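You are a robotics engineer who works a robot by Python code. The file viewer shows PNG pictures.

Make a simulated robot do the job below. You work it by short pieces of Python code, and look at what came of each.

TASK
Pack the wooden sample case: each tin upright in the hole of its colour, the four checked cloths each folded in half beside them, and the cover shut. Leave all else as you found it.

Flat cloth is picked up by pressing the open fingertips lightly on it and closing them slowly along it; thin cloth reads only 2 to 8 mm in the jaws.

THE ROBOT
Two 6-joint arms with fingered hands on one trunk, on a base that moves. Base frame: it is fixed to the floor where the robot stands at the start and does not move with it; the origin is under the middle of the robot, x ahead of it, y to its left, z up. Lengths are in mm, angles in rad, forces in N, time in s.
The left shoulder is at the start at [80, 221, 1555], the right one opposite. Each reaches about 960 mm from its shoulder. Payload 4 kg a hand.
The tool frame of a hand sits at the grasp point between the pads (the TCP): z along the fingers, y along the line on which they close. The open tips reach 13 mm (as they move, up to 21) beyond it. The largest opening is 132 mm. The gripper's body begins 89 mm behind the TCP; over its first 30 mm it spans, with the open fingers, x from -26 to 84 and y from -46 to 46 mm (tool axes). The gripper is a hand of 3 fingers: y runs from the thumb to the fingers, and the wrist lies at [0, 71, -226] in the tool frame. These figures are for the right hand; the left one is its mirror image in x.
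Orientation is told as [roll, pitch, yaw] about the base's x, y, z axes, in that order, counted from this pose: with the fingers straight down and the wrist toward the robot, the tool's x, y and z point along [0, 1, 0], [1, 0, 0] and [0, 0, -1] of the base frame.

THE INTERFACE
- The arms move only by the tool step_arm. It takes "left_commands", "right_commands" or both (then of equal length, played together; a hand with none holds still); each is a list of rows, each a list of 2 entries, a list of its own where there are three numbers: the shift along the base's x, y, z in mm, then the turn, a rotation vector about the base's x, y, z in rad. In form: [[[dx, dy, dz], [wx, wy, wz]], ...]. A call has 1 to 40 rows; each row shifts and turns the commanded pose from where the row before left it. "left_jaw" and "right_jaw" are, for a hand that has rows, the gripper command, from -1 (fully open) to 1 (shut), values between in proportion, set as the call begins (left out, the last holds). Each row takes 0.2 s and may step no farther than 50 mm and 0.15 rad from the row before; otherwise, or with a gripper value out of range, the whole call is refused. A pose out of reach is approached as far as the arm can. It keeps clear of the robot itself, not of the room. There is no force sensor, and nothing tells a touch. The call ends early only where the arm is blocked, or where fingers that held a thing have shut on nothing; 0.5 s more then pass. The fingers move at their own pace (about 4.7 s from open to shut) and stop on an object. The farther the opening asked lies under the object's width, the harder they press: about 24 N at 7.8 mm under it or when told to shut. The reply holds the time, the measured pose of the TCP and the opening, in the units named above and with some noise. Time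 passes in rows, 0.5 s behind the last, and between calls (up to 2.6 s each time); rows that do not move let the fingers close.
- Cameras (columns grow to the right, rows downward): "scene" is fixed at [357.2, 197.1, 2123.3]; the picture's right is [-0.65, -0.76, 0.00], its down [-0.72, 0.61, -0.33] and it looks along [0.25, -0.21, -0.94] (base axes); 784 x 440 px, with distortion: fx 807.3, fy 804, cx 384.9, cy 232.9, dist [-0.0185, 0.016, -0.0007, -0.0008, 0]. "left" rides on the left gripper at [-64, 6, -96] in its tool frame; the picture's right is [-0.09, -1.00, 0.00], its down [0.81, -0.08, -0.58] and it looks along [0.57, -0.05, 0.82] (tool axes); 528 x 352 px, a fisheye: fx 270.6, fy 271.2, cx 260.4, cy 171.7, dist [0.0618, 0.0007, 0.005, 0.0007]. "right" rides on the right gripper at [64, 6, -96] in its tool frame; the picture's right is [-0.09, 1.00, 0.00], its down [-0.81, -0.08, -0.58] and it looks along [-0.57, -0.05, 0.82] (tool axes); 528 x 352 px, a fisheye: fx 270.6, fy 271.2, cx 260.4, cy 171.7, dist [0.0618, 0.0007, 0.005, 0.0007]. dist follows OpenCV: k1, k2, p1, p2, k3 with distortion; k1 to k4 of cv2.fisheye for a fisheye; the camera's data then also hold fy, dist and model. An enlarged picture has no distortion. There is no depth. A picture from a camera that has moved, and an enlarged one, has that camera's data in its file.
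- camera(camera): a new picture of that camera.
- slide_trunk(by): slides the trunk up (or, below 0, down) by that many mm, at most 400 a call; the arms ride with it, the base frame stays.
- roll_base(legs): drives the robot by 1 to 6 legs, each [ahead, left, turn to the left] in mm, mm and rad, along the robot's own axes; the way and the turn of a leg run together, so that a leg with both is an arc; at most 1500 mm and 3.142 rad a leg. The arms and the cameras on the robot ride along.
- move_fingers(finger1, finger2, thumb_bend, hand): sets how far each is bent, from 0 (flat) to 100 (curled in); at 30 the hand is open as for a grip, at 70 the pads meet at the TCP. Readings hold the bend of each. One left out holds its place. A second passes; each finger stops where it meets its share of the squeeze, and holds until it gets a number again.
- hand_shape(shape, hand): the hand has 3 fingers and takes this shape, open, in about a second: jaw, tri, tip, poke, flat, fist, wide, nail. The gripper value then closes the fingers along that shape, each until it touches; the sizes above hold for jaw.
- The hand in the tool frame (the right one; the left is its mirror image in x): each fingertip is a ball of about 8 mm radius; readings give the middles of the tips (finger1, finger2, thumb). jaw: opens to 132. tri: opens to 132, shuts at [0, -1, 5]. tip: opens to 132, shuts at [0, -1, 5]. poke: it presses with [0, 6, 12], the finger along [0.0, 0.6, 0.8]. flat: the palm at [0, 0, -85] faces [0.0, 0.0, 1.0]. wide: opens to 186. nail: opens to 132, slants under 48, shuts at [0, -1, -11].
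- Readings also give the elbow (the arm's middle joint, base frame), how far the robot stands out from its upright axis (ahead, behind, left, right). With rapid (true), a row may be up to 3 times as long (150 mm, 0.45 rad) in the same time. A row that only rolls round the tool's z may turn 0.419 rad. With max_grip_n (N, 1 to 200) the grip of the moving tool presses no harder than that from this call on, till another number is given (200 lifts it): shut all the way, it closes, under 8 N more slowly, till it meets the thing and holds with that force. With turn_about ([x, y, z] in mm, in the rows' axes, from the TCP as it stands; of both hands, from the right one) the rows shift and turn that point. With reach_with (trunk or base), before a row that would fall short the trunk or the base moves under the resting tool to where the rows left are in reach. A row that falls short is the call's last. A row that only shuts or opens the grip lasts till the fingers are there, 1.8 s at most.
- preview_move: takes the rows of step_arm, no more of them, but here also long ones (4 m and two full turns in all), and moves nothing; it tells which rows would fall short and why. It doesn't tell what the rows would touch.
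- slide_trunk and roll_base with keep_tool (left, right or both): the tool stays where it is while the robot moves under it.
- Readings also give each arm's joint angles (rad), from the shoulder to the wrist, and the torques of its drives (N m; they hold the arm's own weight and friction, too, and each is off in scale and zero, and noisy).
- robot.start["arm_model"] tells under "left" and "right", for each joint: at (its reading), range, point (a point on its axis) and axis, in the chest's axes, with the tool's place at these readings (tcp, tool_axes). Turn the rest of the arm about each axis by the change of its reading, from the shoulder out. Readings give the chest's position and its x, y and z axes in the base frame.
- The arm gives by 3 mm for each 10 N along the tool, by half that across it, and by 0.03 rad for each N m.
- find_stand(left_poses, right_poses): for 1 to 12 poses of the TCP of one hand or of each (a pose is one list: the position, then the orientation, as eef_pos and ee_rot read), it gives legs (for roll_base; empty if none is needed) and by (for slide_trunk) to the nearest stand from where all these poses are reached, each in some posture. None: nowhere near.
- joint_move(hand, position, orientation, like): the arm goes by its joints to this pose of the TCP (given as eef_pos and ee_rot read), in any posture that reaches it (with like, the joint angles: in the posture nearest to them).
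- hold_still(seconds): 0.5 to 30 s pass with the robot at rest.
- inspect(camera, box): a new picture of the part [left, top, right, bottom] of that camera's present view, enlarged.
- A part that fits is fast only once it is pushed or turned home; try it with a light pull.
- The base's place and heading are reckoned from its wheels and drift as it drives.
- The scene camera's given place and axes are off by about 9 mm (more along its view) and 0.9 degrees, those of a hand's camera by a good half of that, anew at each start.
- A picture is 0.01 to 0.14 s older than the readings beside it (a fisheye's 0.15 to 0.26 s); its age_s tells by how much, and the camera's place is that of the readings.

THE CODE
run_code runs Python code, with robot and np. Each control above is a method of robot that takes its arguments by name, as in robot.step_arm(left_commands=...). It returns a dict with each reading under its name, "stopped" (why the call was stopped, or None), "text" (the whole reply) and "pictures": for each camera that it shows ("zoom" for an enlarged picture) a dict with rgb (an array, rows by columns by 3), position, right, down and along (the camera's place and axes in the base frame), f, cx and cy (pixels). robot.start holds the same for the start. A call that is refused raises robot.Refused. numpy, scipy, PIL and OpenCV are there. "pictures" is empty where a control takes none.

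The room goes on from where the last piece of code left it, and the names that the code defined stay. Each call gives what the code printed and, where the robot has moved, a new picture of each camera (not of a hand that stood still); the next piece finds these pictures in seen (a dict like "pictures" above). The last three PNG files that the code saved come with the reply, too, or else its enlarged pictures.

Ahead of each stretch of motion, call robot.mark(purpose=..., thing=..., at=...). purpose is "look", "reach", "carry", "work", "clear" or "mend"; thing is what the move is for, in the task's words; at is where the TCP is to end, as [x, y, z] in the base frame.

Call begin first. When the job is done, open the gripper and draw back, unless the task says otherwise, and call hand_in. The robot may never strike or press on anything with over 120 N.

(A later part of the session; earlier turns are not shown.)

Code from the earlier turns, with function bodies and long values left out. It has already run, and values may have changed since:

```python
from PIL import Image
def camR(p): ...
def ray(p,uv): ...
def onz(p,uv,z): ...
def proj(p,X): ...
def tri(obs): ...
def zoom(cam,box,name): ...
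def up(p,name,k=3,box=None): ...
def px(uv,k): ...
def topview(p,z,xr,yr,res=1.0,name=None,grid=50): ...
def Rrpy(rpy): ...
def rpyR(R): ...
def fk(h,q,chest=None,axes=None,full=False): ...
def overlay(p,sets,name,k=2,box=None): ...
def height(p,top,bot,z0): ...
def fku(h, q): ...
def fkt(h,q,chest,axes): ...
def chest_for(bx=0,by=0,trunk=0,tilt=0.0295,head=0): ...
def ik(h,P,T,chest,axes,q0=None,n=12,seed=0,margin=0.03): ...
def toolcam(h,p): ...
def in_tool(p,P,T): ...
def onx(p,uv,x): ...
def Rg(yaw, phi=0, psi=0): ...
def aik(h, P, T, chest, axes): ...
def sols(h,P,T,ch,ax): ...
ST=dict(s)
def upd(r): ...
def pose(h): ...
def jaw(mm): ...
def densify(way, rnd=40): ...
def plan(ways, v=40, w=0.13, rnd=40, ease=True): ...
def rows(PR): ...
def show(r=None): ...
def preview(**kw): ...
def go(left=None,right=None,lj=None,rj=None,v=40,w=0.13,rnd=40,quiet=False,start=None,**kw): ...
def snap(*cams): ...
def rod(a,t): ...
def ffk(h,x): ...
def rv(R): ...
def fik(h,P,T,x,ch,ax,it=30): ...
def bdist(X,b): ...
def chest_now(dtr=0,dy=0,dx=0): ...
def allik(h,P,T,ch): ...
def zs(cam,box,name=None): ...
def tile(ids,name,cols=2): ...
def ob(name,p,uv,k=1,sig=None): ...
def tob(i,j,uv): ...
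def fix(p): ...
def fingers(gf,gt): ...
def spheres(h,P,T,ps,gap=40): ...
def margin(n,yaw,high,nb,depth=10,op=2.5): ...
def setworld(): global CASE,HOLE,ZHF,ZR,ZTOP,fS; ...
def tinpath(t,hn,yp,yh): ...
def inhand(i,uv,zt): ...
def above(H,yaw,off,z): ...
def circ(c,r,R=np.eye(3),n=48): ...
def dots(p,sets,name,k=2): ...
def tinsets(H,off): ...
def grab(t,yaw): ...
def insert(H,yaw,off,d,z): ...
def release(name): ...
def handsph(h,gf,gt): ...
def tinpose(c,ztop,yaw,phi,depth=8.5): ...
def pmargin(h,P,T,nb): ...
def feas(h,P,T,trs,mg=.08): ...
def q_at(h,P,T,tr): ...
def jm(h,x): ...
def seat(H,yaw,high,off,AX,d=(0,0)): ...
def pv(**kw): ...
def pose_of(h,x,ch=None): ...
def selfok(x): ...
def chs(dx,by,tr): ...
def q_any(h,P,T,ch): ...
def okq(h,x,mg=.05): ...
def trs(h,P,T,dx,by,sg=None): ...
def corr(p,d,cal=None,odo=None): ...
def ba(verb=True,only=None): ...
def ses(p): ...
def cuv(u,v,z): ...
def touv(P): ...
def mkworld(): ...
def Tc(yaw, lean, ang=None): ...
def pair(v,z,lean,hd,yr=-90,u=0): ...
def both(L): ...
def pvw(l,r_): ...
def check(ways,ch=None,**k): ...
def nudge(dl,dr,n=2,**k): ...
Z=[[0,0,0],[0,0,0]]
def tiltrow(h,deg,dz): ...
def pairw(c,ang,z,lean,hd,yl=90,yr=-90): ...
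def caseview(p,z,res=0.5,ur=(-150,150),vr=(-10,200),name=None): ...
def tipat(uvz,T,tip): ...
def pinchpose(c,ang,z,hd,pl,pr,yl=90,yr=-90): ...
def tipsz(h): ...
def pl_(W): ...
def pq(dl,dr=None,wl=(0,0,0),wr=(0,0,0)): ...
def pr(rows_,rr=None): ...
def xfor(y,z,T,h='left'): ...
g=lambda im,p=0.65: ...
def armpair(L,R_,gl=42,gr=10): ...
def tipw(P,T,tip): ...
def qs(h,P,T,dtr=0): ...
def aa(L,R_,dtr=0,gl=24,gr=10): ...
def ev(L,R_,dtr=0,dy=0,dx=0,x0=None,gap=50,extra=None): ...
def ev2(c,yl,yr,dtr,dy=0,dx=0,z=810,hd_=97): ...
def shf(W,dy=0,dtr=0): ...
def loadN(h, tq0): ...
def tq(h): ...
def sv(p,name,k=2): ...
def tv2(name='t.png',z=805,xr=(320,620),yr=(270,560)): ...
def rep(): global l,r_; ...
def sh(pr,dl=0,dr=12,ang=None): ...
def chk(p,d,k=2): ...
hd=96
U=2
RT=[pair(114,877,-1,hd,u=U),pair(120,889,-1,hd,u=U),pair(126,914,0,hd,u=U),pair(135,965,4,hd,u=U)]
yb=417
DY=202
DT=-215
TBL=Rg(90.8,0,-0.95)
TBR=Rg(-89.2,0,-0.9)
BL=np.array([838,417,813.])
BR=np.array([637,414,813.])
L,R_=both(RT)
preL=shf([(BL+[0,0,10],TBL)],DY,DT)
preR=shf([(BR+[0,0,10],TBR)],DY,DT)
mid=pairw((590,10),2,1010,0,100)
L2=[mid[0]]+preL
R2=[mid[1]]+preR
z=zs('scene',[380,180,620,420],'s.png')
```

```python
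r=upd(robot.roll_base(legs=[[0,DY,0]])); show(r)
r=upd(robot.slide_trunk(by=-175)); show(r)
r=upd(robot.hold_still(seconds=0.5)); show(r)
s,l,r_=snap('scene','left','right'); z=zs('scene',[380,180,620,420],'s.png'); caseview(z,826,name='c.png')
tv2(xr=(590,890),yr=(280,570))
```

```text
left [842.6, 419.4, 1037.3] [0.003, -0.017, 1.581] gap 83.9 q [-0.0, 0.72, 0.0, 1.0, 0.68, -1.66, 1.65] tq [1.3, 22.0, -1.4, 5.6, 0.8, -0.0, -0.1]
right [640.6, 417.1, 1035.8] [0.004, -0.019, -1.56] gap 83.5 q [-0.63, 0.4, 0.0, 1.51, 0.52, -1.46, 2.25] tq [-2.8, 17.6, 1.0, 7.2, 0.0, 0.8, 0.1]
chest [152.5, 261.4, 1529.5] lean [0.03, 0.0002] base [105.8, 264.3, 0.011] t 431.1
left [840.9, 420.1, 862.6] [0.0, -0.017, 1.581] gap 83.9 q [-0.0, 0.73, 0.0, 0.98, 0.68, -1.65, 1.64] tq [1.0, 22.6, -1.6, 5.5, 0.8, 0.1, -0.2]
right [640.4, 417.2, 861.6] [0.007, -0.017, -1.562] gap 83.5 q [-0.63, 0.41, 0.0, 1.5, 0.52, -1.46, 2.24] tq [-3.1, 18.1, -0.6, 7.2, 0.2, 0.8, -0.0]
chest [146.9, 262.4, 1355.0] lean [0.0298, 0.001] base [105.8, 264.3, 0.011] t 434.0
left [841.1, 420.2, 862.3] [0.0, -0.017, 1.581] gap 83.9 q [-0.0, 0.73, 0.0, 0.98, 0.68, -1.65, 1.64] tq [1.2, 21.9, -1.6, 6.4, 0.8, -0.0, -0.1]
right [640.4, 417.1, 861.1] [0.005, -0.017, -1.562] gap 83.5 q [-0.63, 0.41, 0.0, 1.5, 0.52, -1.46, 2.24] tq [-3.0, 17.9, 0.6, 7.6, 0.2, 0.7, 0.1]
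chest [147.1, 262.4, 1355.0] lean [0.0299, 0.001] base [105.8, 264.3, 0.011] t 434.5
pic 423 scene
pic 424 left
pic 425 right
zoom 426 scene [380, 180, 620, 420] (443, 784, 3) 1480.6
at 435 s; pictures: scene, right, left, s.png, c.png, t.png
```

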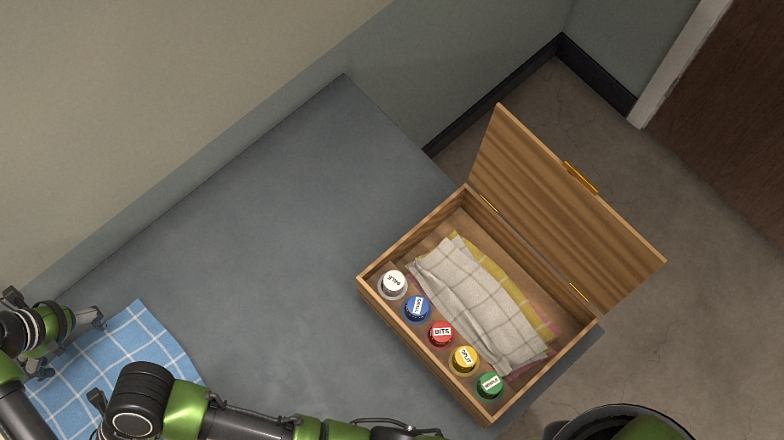

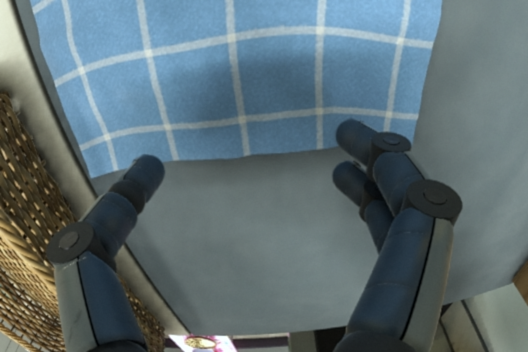

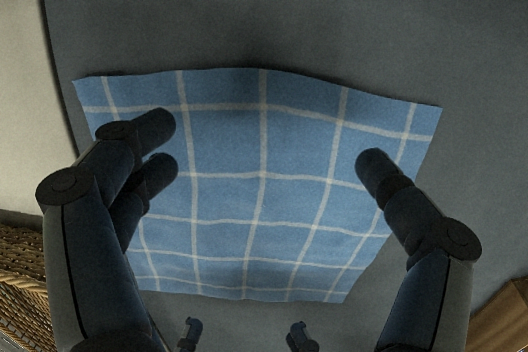

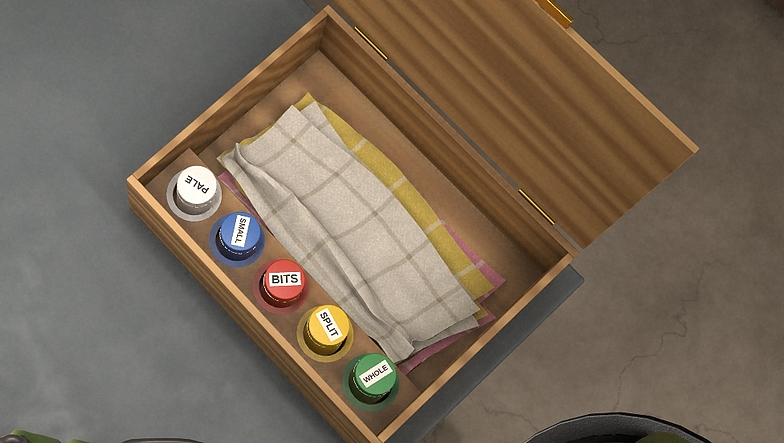

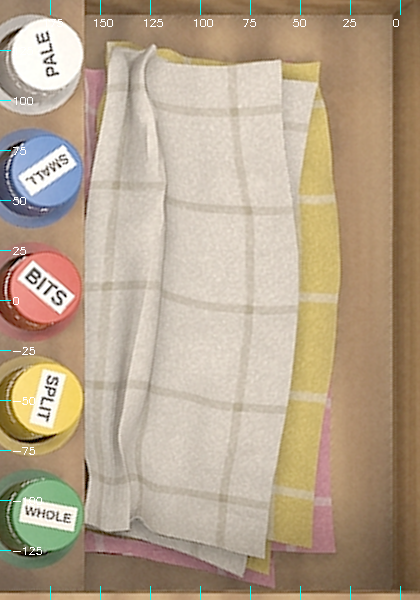

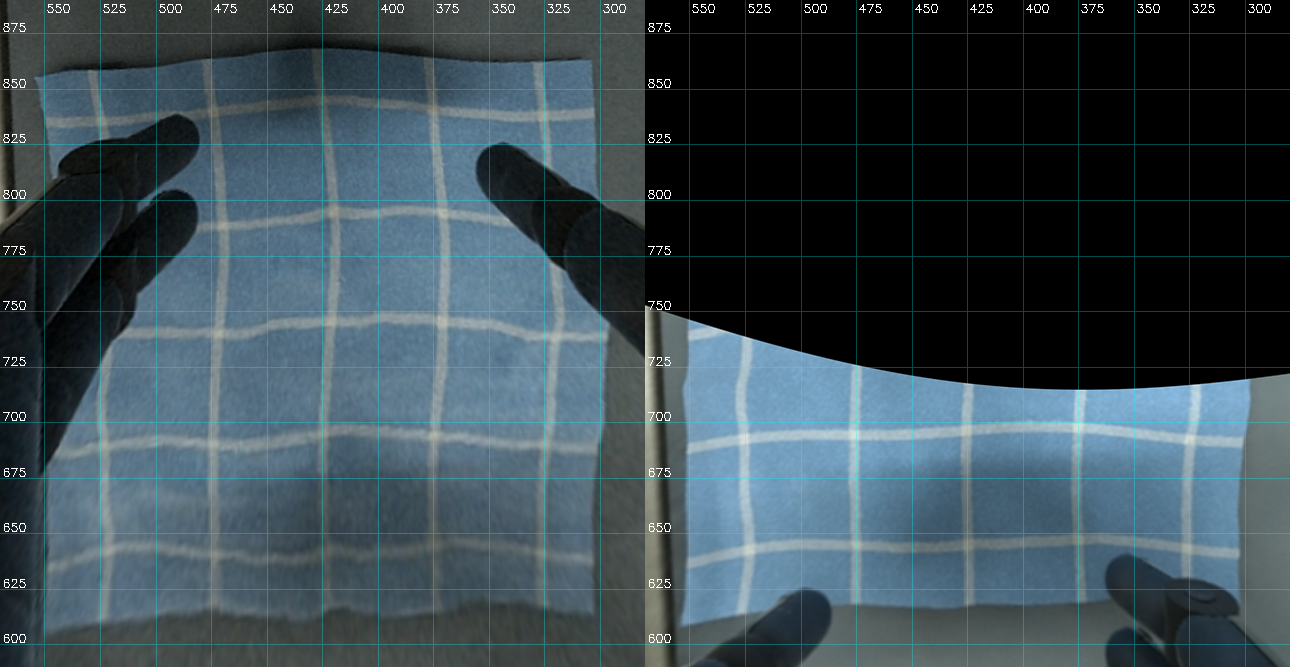

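```python
robot.mark(purpose='reach',thing='blue cloth',at=[841,422,814])
r=upd(robot.slide_trunk(by=-36)); show(r)
L=[(np.array([841,422,820.]),TBL)]; R_=[(np.array([641,416,820.]),TBR)]
print(pvw(L,R_), ev(L[0],R_[0],gap=84))
go(left=L,right=R_,v=3)
q0={h:tq(h) for h in('left','right')}
print(tipsz('left'),tipsz('right'))
dl=812-pose('left')[0][2]; dr=812-pose('right')[0][2]
r=upd(robot.step_arm(left_commands=[[[0,0,dl/2],[0,0,0]]]*2,right_commands=[[[0,0,dr/2],[0,0,0]]]*2))
def rep():
    global l,r_
    show(r); print(tipsz('left'),tipsz('right'),[loadN(h,q0[h]) for h in q0]);print(ST['left_fingertips'],ST['right_fingertips'],ST['left_bend'],ST['right_bend'])
    l,r_=snap('left','right'); sv(l,'l.png'); sv(r_,'r.png'); tv2(xr=(590,890),yr=(280,570))
rep()
```

```text
left [841.0, 420.5, 825.3] [0.002, -0.016, 1.581] gap 83.9 q [-0.0, 0.74, 0.0, 0.97, 0.68, -1.65, 1.64] tq [1.4, 22.7, -1.5, 5.3, 0.9, -0.0, -0.1]
right [641.3, 417.4, 826.0] [0.005, -0.017, -1.562] gap 83.5 q [-0.62, 0.42, 0.0, 1.49, 0.52, -1.46, 2.24] tq [-2.3, 17.8, -0.6, 7.0, 0.1, 0.6, 0.0]
chest [146.5, 262.4, 1318.2] lean [0.0302, 0.0011] base [105.8, 264.3, 0.011] t 435.5
every row is in reach  l [0.0, 0.73, 0.96, 0.68, -1.64, 1.63] e0 elb[496, 486, 1054] {'room': 21} r [-0.62, 0.41, 1.48, 0.53, -1.45, 2.23] e0 elb[368, 151, 983] {} aa 21
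left [841.8, 421.0, 822.0] [-0.005, -0.017, 1.59] gap 83.9 q [-0.0, 0.73, 0.0, 0.96, 0.68, -1.63, 1.64] tq [1.0, 22.2, -1.4, 6.0, 0.9, -0.0, -0.1]
right [641.6, 414.6, 821.0] [0.005, -0.017, -1.555] gap 83.5 q [-0.62, 0.41, 0.0, 1.48, 0.53, -1.45, 2.23] tq [-2.2, 18.0, -0.3, 7.8, 0.3, 0.5, 0.2]
chest [146.1, 262.3, 1318.4] lean [0.0299, 0.001] base [105.8, 264.3, 0.011] t 437.5
 err left [ 0.8 -1.   2. ] [0.001, -0.005, 0.005] rows 4
 err right [ 0.6 -1.4  1. ] [-0.001, -0.005, 0.002] rows 4
[817.1 817.9 817.6] [816.8 817.5 816.6]
left [841.9, 420.5, 814.1] [-0.007, -0.014, 1.59] gap 83.6 q [0.0, 0.74, 0.0, 0.93, 0.68, -1.61, 1.62] tq [1.1, 20.7, -1.5, 4.4, 0.5, 0.1, -0.2]
right [641.5, 415.4, 814.7] [0.003, -0.012, -1.555] gap 82.9 q [-0.62, 0.41, 0.0, 1.46, 0.54, -1.44, 2.22] tq [-2.8, 15.1, -0.3, 5.5, -0.3, 0.4, 0.1]
chest [144.9, 262.0, 1318.5] lean [0.029, 0.0008] base [105.8, 264.3, 0.011] t 438.5
[809.1 809.8 809.9] [810.2 811.  810.6] [array([-1.1, -0.1,  3.7]), array([-0.7, -1.7,  6.6])]
[[-12.0, 49.5, 5.8], [12.3, 49.7, 4.9], [0.1, -51.1, 3.5]] [[11.2, 49.6, 5.1], [-11.5, 49.1, 4.3], [-1.1, -50.7, 3.5]] [45.0, 45.0, 44.0] [45.0, 45.0, 45.0]
pic 427 left
pic 428 right
at 439 s; pictures: scene, right, left, l.png, r.png, t.png
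```

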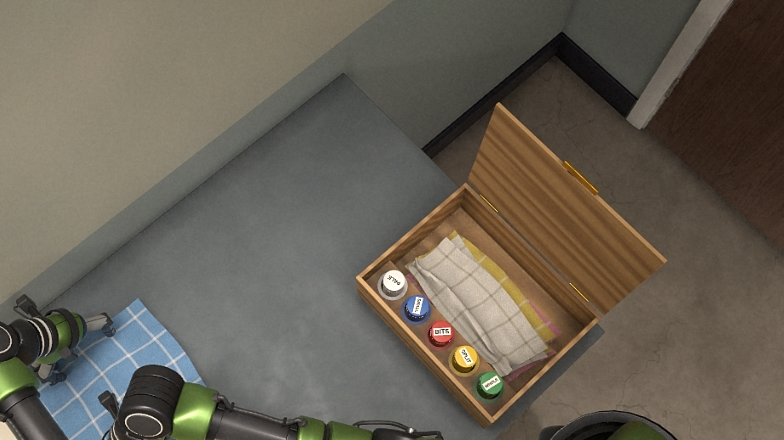

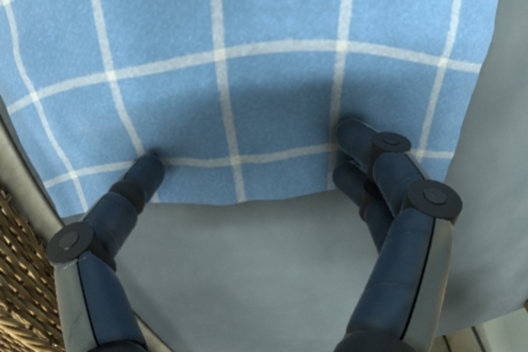

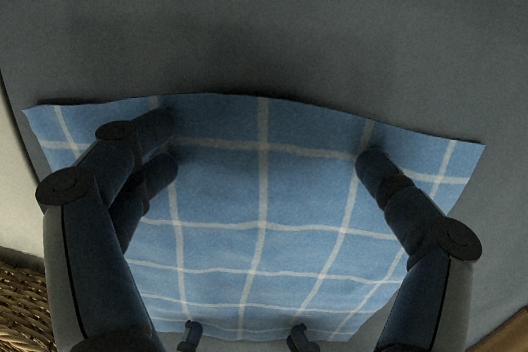

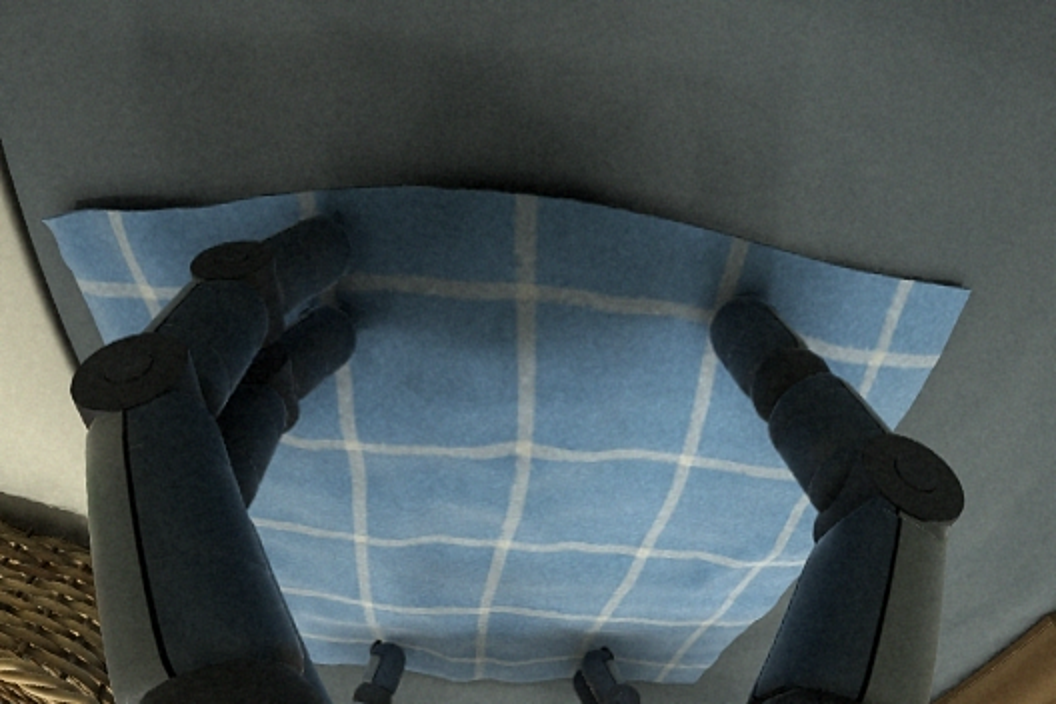

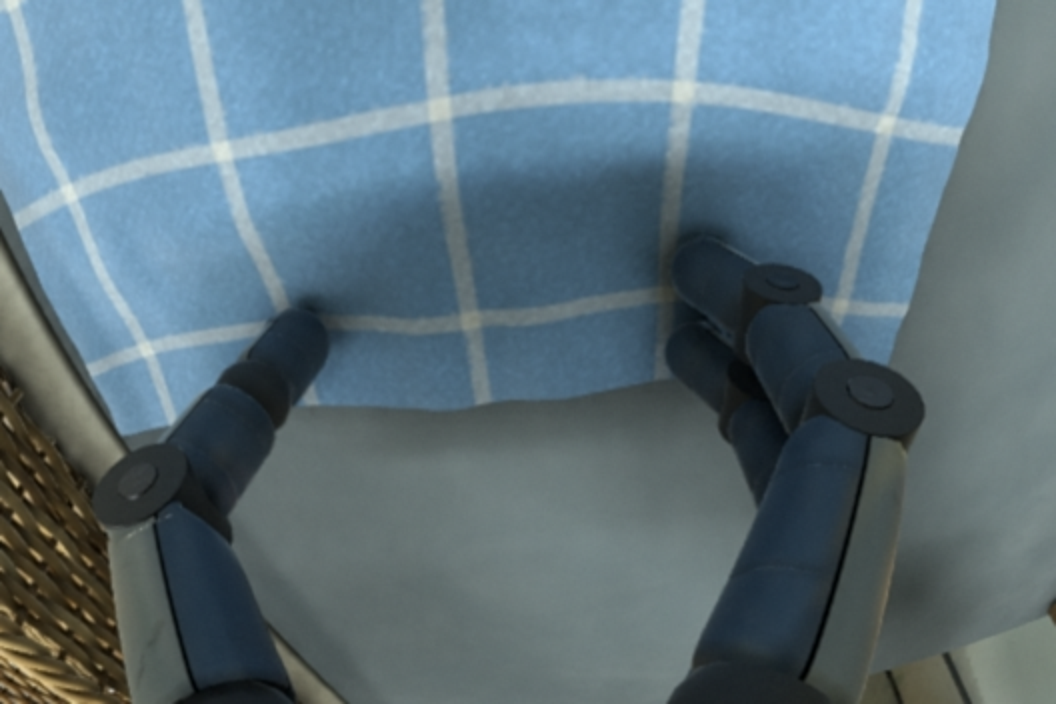

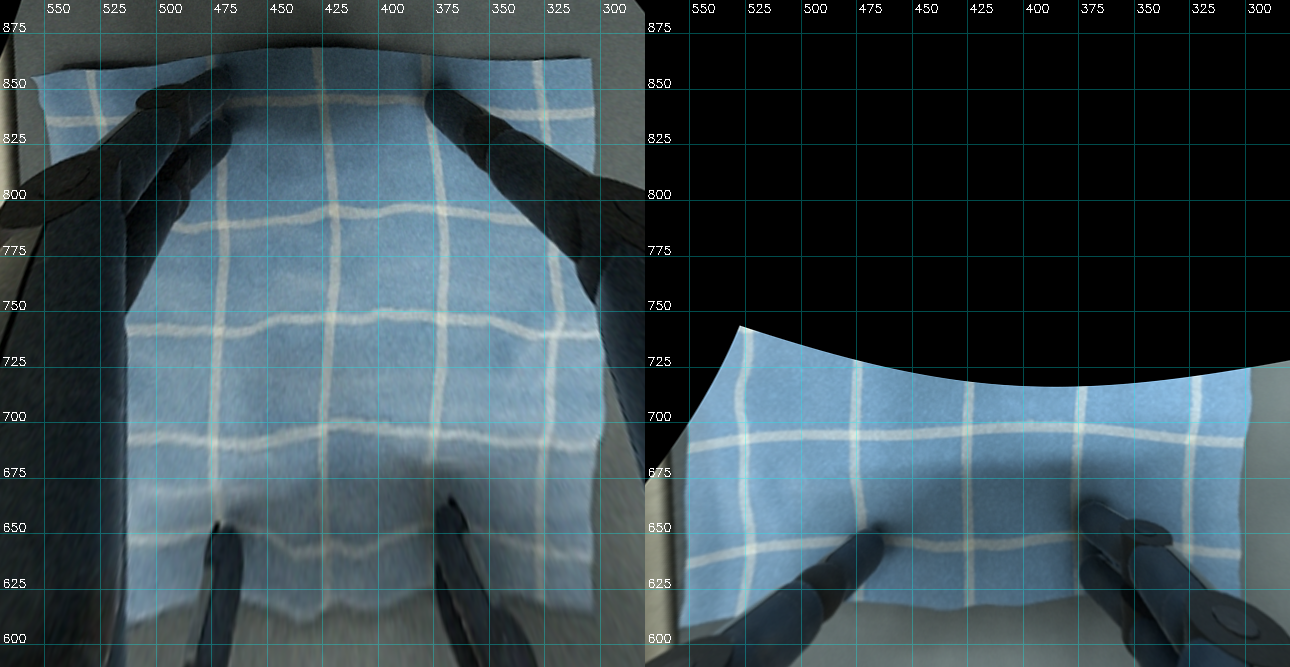

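```python
robot.mark(purpose='work',thing='blue cloth',at=[841,421,813])
r=upd(robot.step_arm(left_commands=[[[0,0,-1.6],[0,0,0]]],right_commands=[[[0,0,-1.4],[0,0,0]]])); print(tipsz('left'),tipsz('right'),[loadN(h,q0[h]) for h in q0])
r=upd(robot.step_arm(left_commands=[Z]*3,right_commands=[Z]*3,left_jaw=1,right_jaw=1))
rep()
```

```text
[809.1 809.5 809.8] [809.8 810.6 810.4] [array([-1.3,  0.5,  8.7]), array([-0.9, -0.6,  5.6])]
left [839.3, 422.9, 811.0] [0.002, -0.026, 1.592] gap 18.9 q [-0.0, 0.74, 0.0, 0.92, 0.67, -1.61, 1.62] tq [-2.0, 17.2, -1.7, 2.2, 1.6, 0.5, -0.3]
right [641.0, 415.0, 812.5] [0.002, -0.019, -1.555] gap 12.9 q [-0.62, 0.41, 0.0, 1.46, 0.53, -1.44, 2.22] tq [-3.7, 16.6, 0.8, 5.7, 0.4, 0.4, 0.2]
chest [143.6, 262.6, 1318.5] lean [0.028, 0.0013] base [105.8, 264.3, 0.011] t 442.8
[809.2 810.6 813.8] [811.6 810.8 813.1] [array([-3. ,  5.2, 10.8]), array([-0.8, -4. ,  5.7])]
[[-11.4, 8.4, 2.0], [11.1, 7.3, 0.6], [0.5, -6.2, -3.0]] [[11.8, 3.2, 1.0], [-12.3, 3.5, 1.7], [0.1, -9.4, -0.8]] [71.0, 71.0, 66.0] [73.0, 73.0, 65.0]
pic 429 left
pic 430 right
at 443 s; pictures: scene, right, left, l.png, r.png, t.png
```

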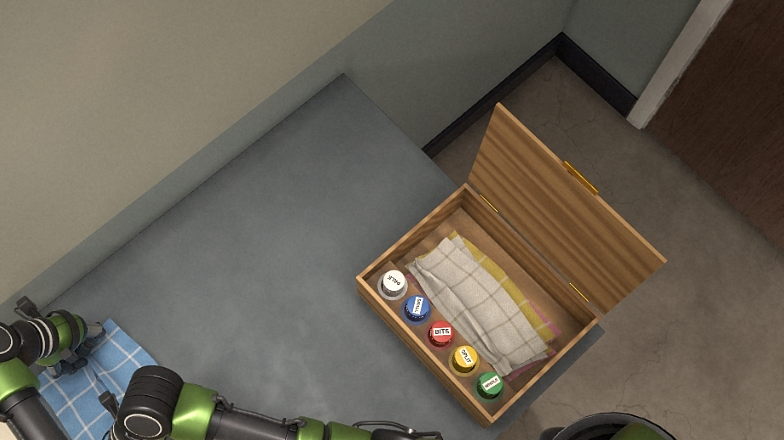

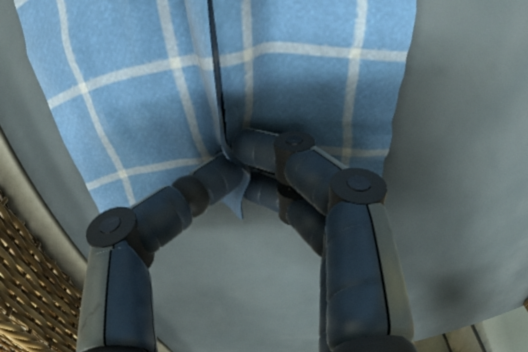

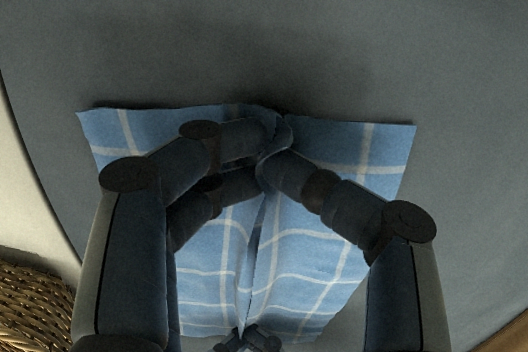

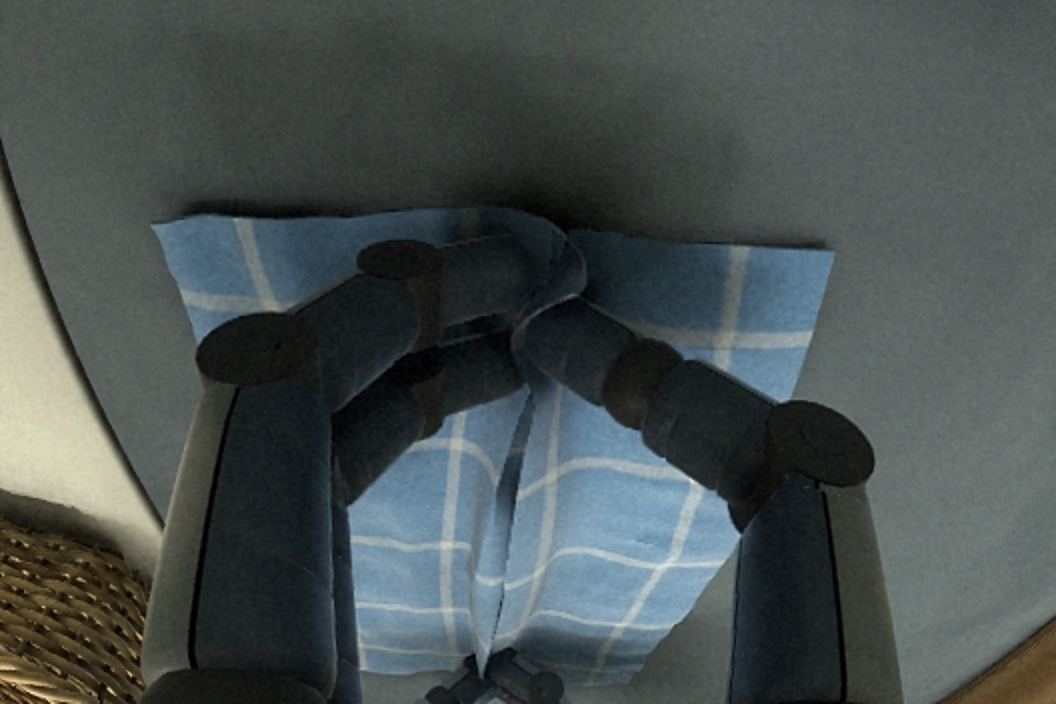

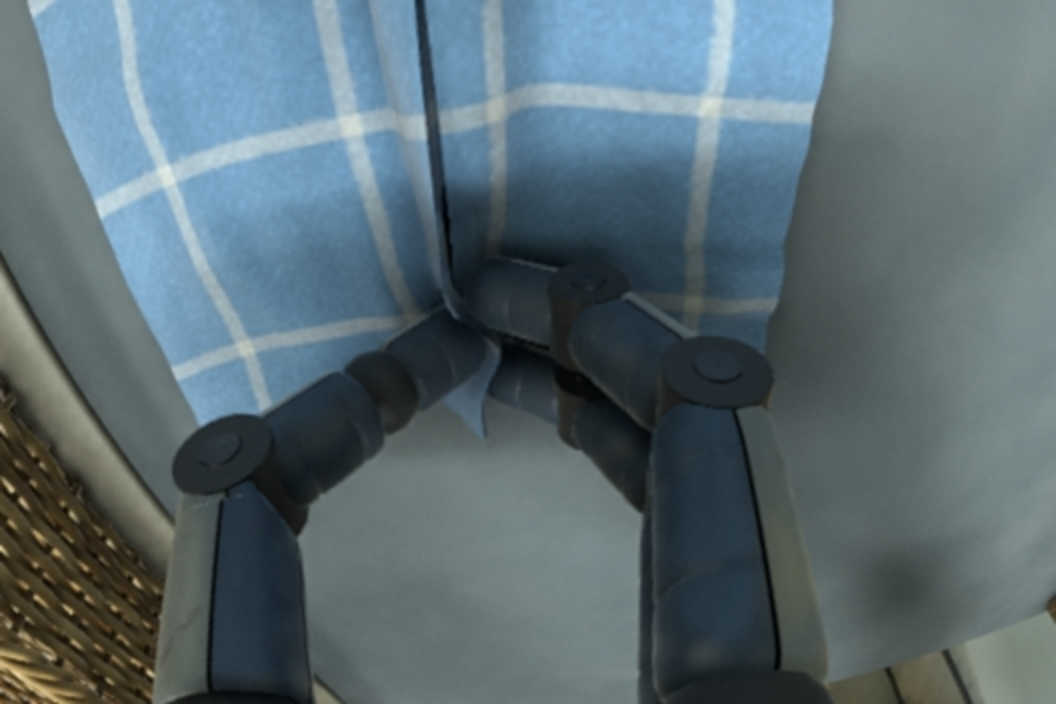

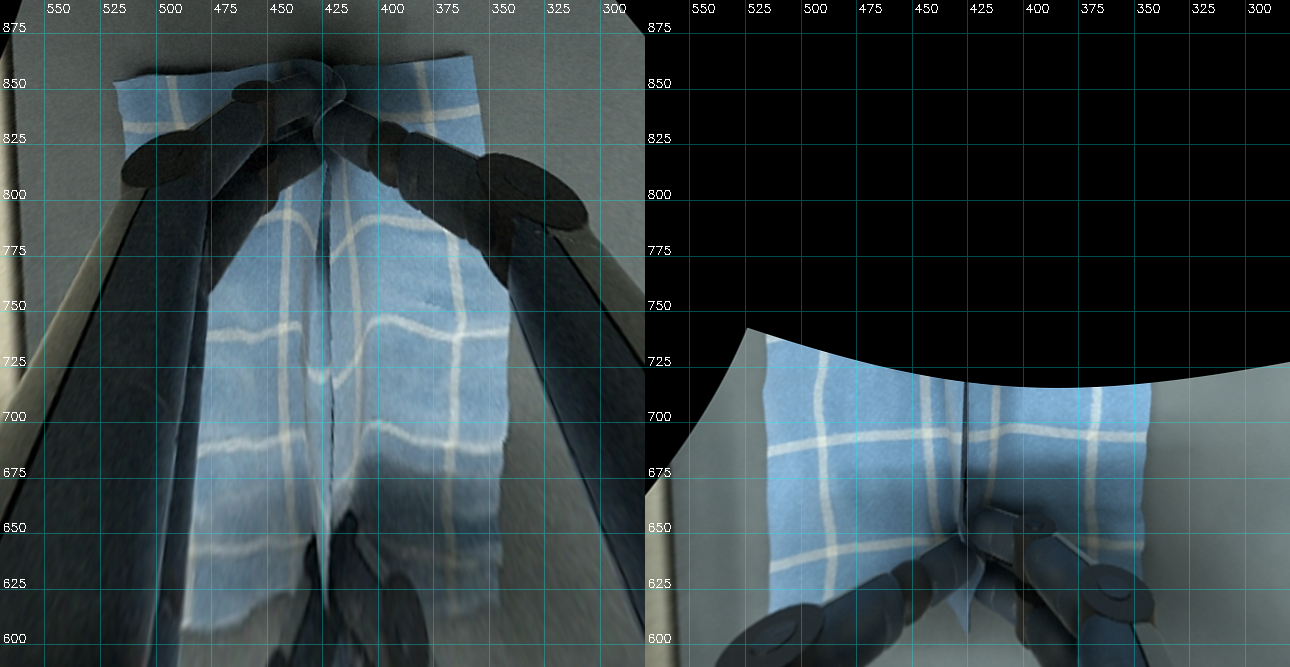

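```python
robot.mark(purpose='carry',thing='blue cloth',at=[841,421,836])
r=upd(robot.slide_trunk(by=26))
r=upd(robot.hold_still(seconds=0.5))
show(r); print(tipsz('left'),tipsz('right'));print(ST['left_fingertips'],ST['right_fingertips'],ST['left_bend'],ST['right_bend'])
l,r_=snap('left','right'); tv2(xr=(590,890),yr=(280,570))
zl=zs('left',[190,70,350,250]); zr=zs('right',[170,80,350,250])
Image.fromarray(g(zl['rgb'],0.55) if False else np.clip(255*(zl['rgb']/255.)**0.55,0,255).astype(np.uint8)).save('l2.png')
Image.fromarray(np.clip(255*(zr['rgb']/255.)**0.7,0,255).astype(np.uint8)).save('r2.png')
```

```text
left [839.3, 420.7, 832.9] [0.007, -0.019, 1.59] gap 8.8 q [-0.0, 0.73, 0.0, 0.92, 0.68, -1.61, 1.62] tq [1.2, 23.7, -1.4, 6.0, 0.9, 0.5, -0.4]
right [641.3, 414.7, 836.4] [0.0, -0.019, -1.555] gap 8.2 q [-0.62, 0.41, 0.0, 1.46, 0.53, -1.44, 2.22] tq [-2.7, 17.5, -0.6, 7.6, 0.6, 0.2, 0.4]
chest [146.8, 262.4, 1344.3] lean [0.03, 0.0011] base [105.8, 264.3, 0.011] t 444.8
[828.9 830.1 834. ] [834.9 833.9 836.5]
[[-12.4, 7.4, 4.1], [11.5, 6.3, 3.0], [0.4, -5.6, -1.2]] [[11.6, 2.3, 1.5], [-12.6, 2.3, 2.5], [0.2, -10.0, -0.3]] [71.0, 71.0, 68.0] [73.0, 73.0, 66.0]
pic 431 left
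pic 432 right
zoom 433 left [190, 70, 350, 250] (528, 528, 3) 746.4
zoom 434 right [170, 80, 350, 250] (528, 528, 3) 745.0
at 445 s; pictures: scene, right, left, t.png, l2.png, r2.png
```

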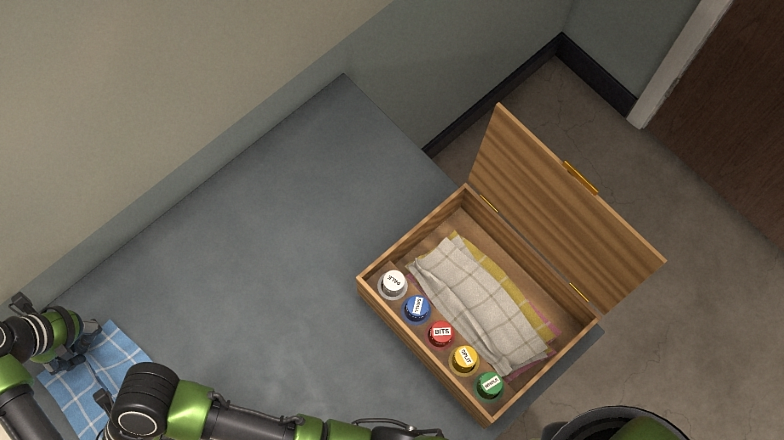

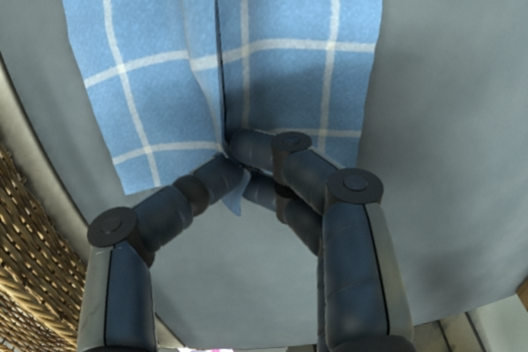

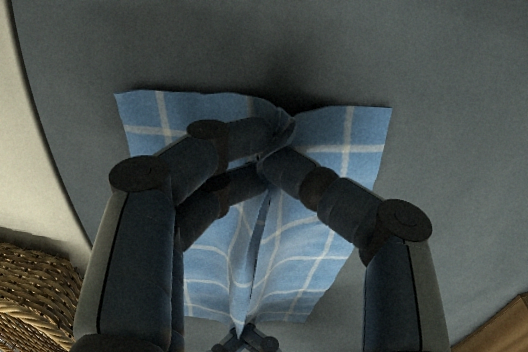

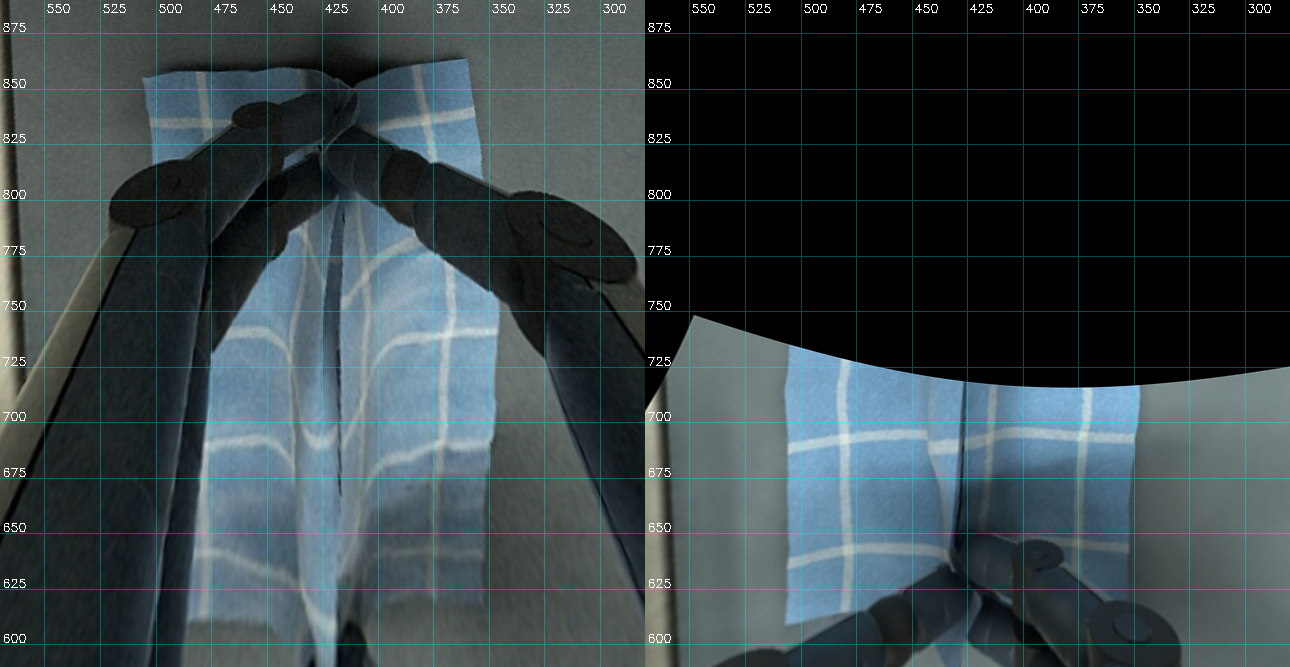

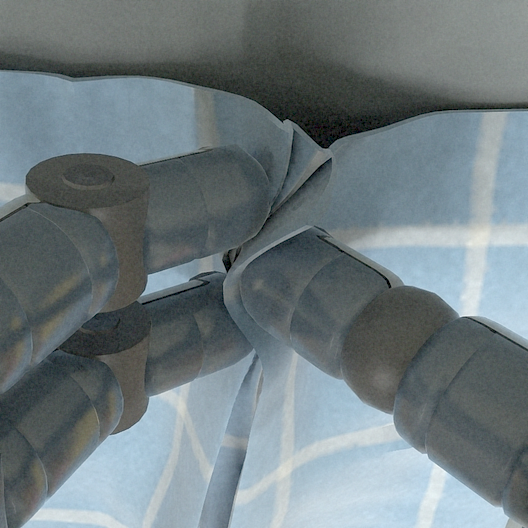

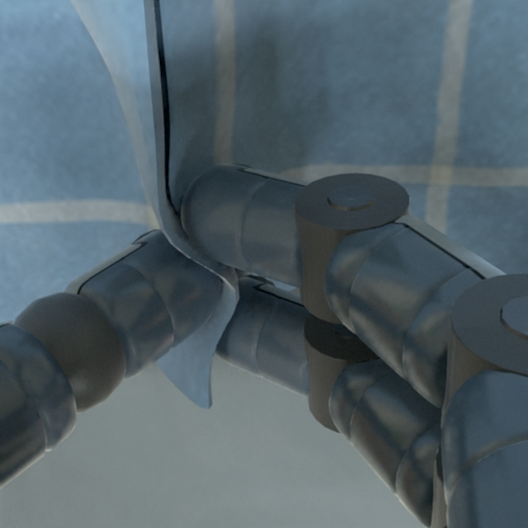

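```python
robot.mark(purpose='carry',thing='blue cloth',at=[841,421,915])
r=upd(robot.slide_trunk(by=80))
show(r); print(ST['left_fingertips'],ST['right_fingertips'],ST['left_bend'],ST['right_bend'])
l,r_=snap('left','right')
def br(z,name,gm=0.6): Image.fromarray(np.clip(255*(z['rgb']/255.)**gm,0,255).astype(np.uint8)).save(name)
zl=zs('left',[140,60,400,350]); zr=zs('right',[130,0,380,250]); br(zl,'l2.png',0.55); br(zr,'r2.png',0.7)
```

```text
left [840.3, 420.6, 913.3] [0.005, -0.019, 1.59] gap 8.3 q [-0.0, 0.72, 0.0, 0.94, 0.68, -1.61, 1.62] tq [1.2, 23.1, -1.3, 6.1, 0.9, 0.6, -0.3]
right [642.1, 414.6, 916.1] [0.0, -0.019, -1.557] gap 8.2 q [-0.62, 0.4, 0.0, 1.47, 0.53, -1.43, 2.22] tq [-4.3, 16.7, -0.2, 7.6, 0.4, 0.2, 0.5]
chest [149.6, 262.5, 1424.6] lean [0.0302, 0.0011] base [105.8, 264.3, 0.011] t 446.5
[[-12.4, 7.4, 4.1], [12.2, 5.2, 1.9], [0.3, -6.2, 0.0]] [[11.6, 2.3, 1.5], [-12.6, 2.3, 2.5], [0.2, -10.0, -0.3]] [71.0, 72.0, 68.0] [73.0, 73.0, 66.0]
pic 435 left
pic 436 right
zoom 437 left [140, 60, 400, 350] (528, 528, 3) 411.9
zoom 438 right [130, 0, 380, 250] (528, 528, 3) 474.7
at 448 s; pictures: scene, right, left, l2.png, r2.png
```

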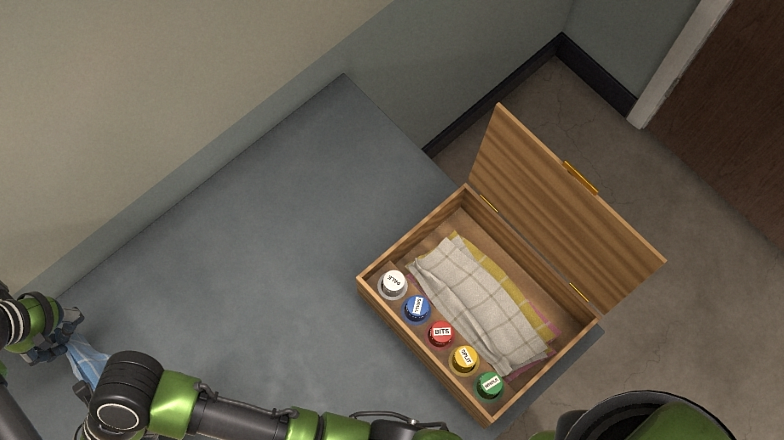

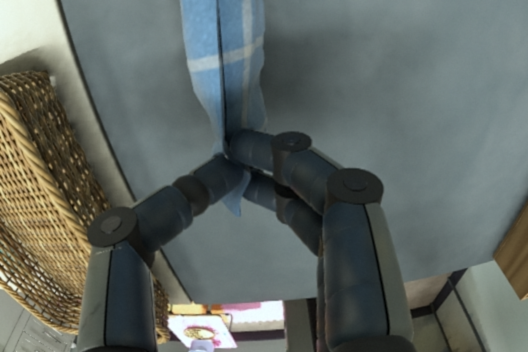

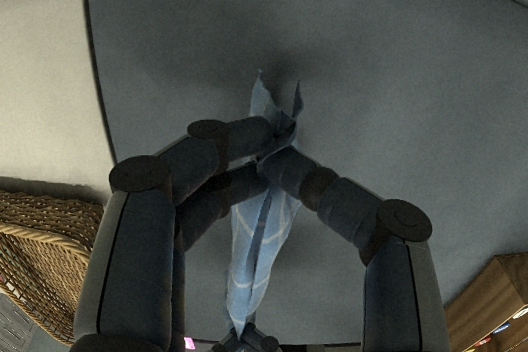

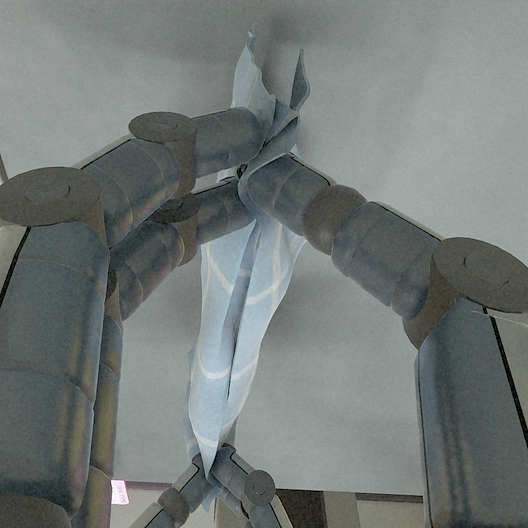

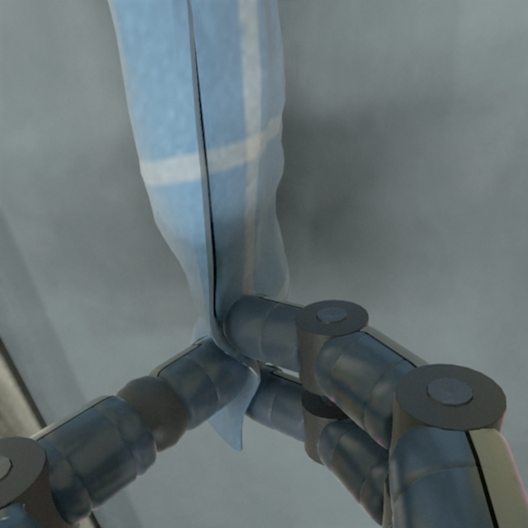

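```python
robot.mark(purpose='carry',thing='blue cloth',at=[846,217,1018])
r=upd(robot.slide_trunk(by=105)); show(r)
r=upd(robot.roll_base(legs=[[2,-205,0]])); show(r)
r=upd(robot.hold_still(seconds=0.5)); show(r); print(ST['left_fingertips'],ST['right_fingertips'])
s,l,r_=snap('scene','left','right'); sv(l,'l.png'); sv(r_,'r.png')
```

```text
left [840.4, 420.9, 1019.4] [-0.002, -0.021, 1.59] gap 8.3 q [-0.0, 0.71, 0.0, 0.97, 0.68, -1.62, 1.63] tq [1.2, 22.8, -1.5, 6.5, 0.8, 0.7, -0.4]
right [641.6, 415.3, 1021.5] [0.0, -0.016, -1.56] gap 8.2 q [-0.62, 0.39, 0.0, 1.48, 0.53, -1.43, 2.23] tq [-3.7, 15.9, 0.2, 6.2, 0.8, 0.0, 0.4]
chest [151.9, 262.5, 1529.6] lean [0.0296, 0.001] base [105.8, 264.3, 0.011] t 449.9
left [844.6, 213.3, 1019.6] [0.002, -0.023, 1.592] gap 8.3 q [-0.0, 0.71, 0.0, 0.97, 0.68, -1.62, 1.63] tq [1.8, 23.3, -1.2, 6.4, 0.8, 0.7, -0.4]
right [646.0, 206.9, 1021.1] [-0.002, -0.014, -1.553] gap 8.2 q [-0.62, 0.39, 0.0, 1.48, 0.53, -1.43, 2.22] tq [-5.0, 16.6, 1.5, 6.7, 0.7, 0.1, 0.5]
chest [157.2, 53.1, 1529.4] lean [0.0302, -0.0003] base [110.4, 52.7, 0.012] t 452.1
left [843.1, 215.0, 1019.5] [-0.007, -0.023, 1.592] gap 8.3 q [-0.0, 0.7, 0.0, 0.99, 0.68, -1.62, 1.63] tq [0.6, 23.1, -1.9, 5.8, 0.8, 0.4, -0.3]
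right [645.6, 208.7, 1021.1] [-0.002, -0.014, -1.553] gap 8.2 q [-0.62, 0.39, 0.0, 1.48, 0.53, -1.43, 2.22] tq [-3.3, 18.0, 0.5, 7.0, 0.8, 0.5, 0.2]
chest [156.9, 55.0, 1529.4] lean [0.03, 0.0008] base [110.4, 52.9, 0.012] t 452.8
[[-12.4, 7.4, 4.1], [12.2, 5.2, 1.9], [0.3, -6.2, 0.0]] [[11.6, 2.3, 1.5], [-12.6, 2.3, 2.5], [0.2, -10.0, -0.3]]
pic 439 scene
pic 440 left
pic 441 right
at 453 s; pictures: scene, right, left, l.png, r.png
```

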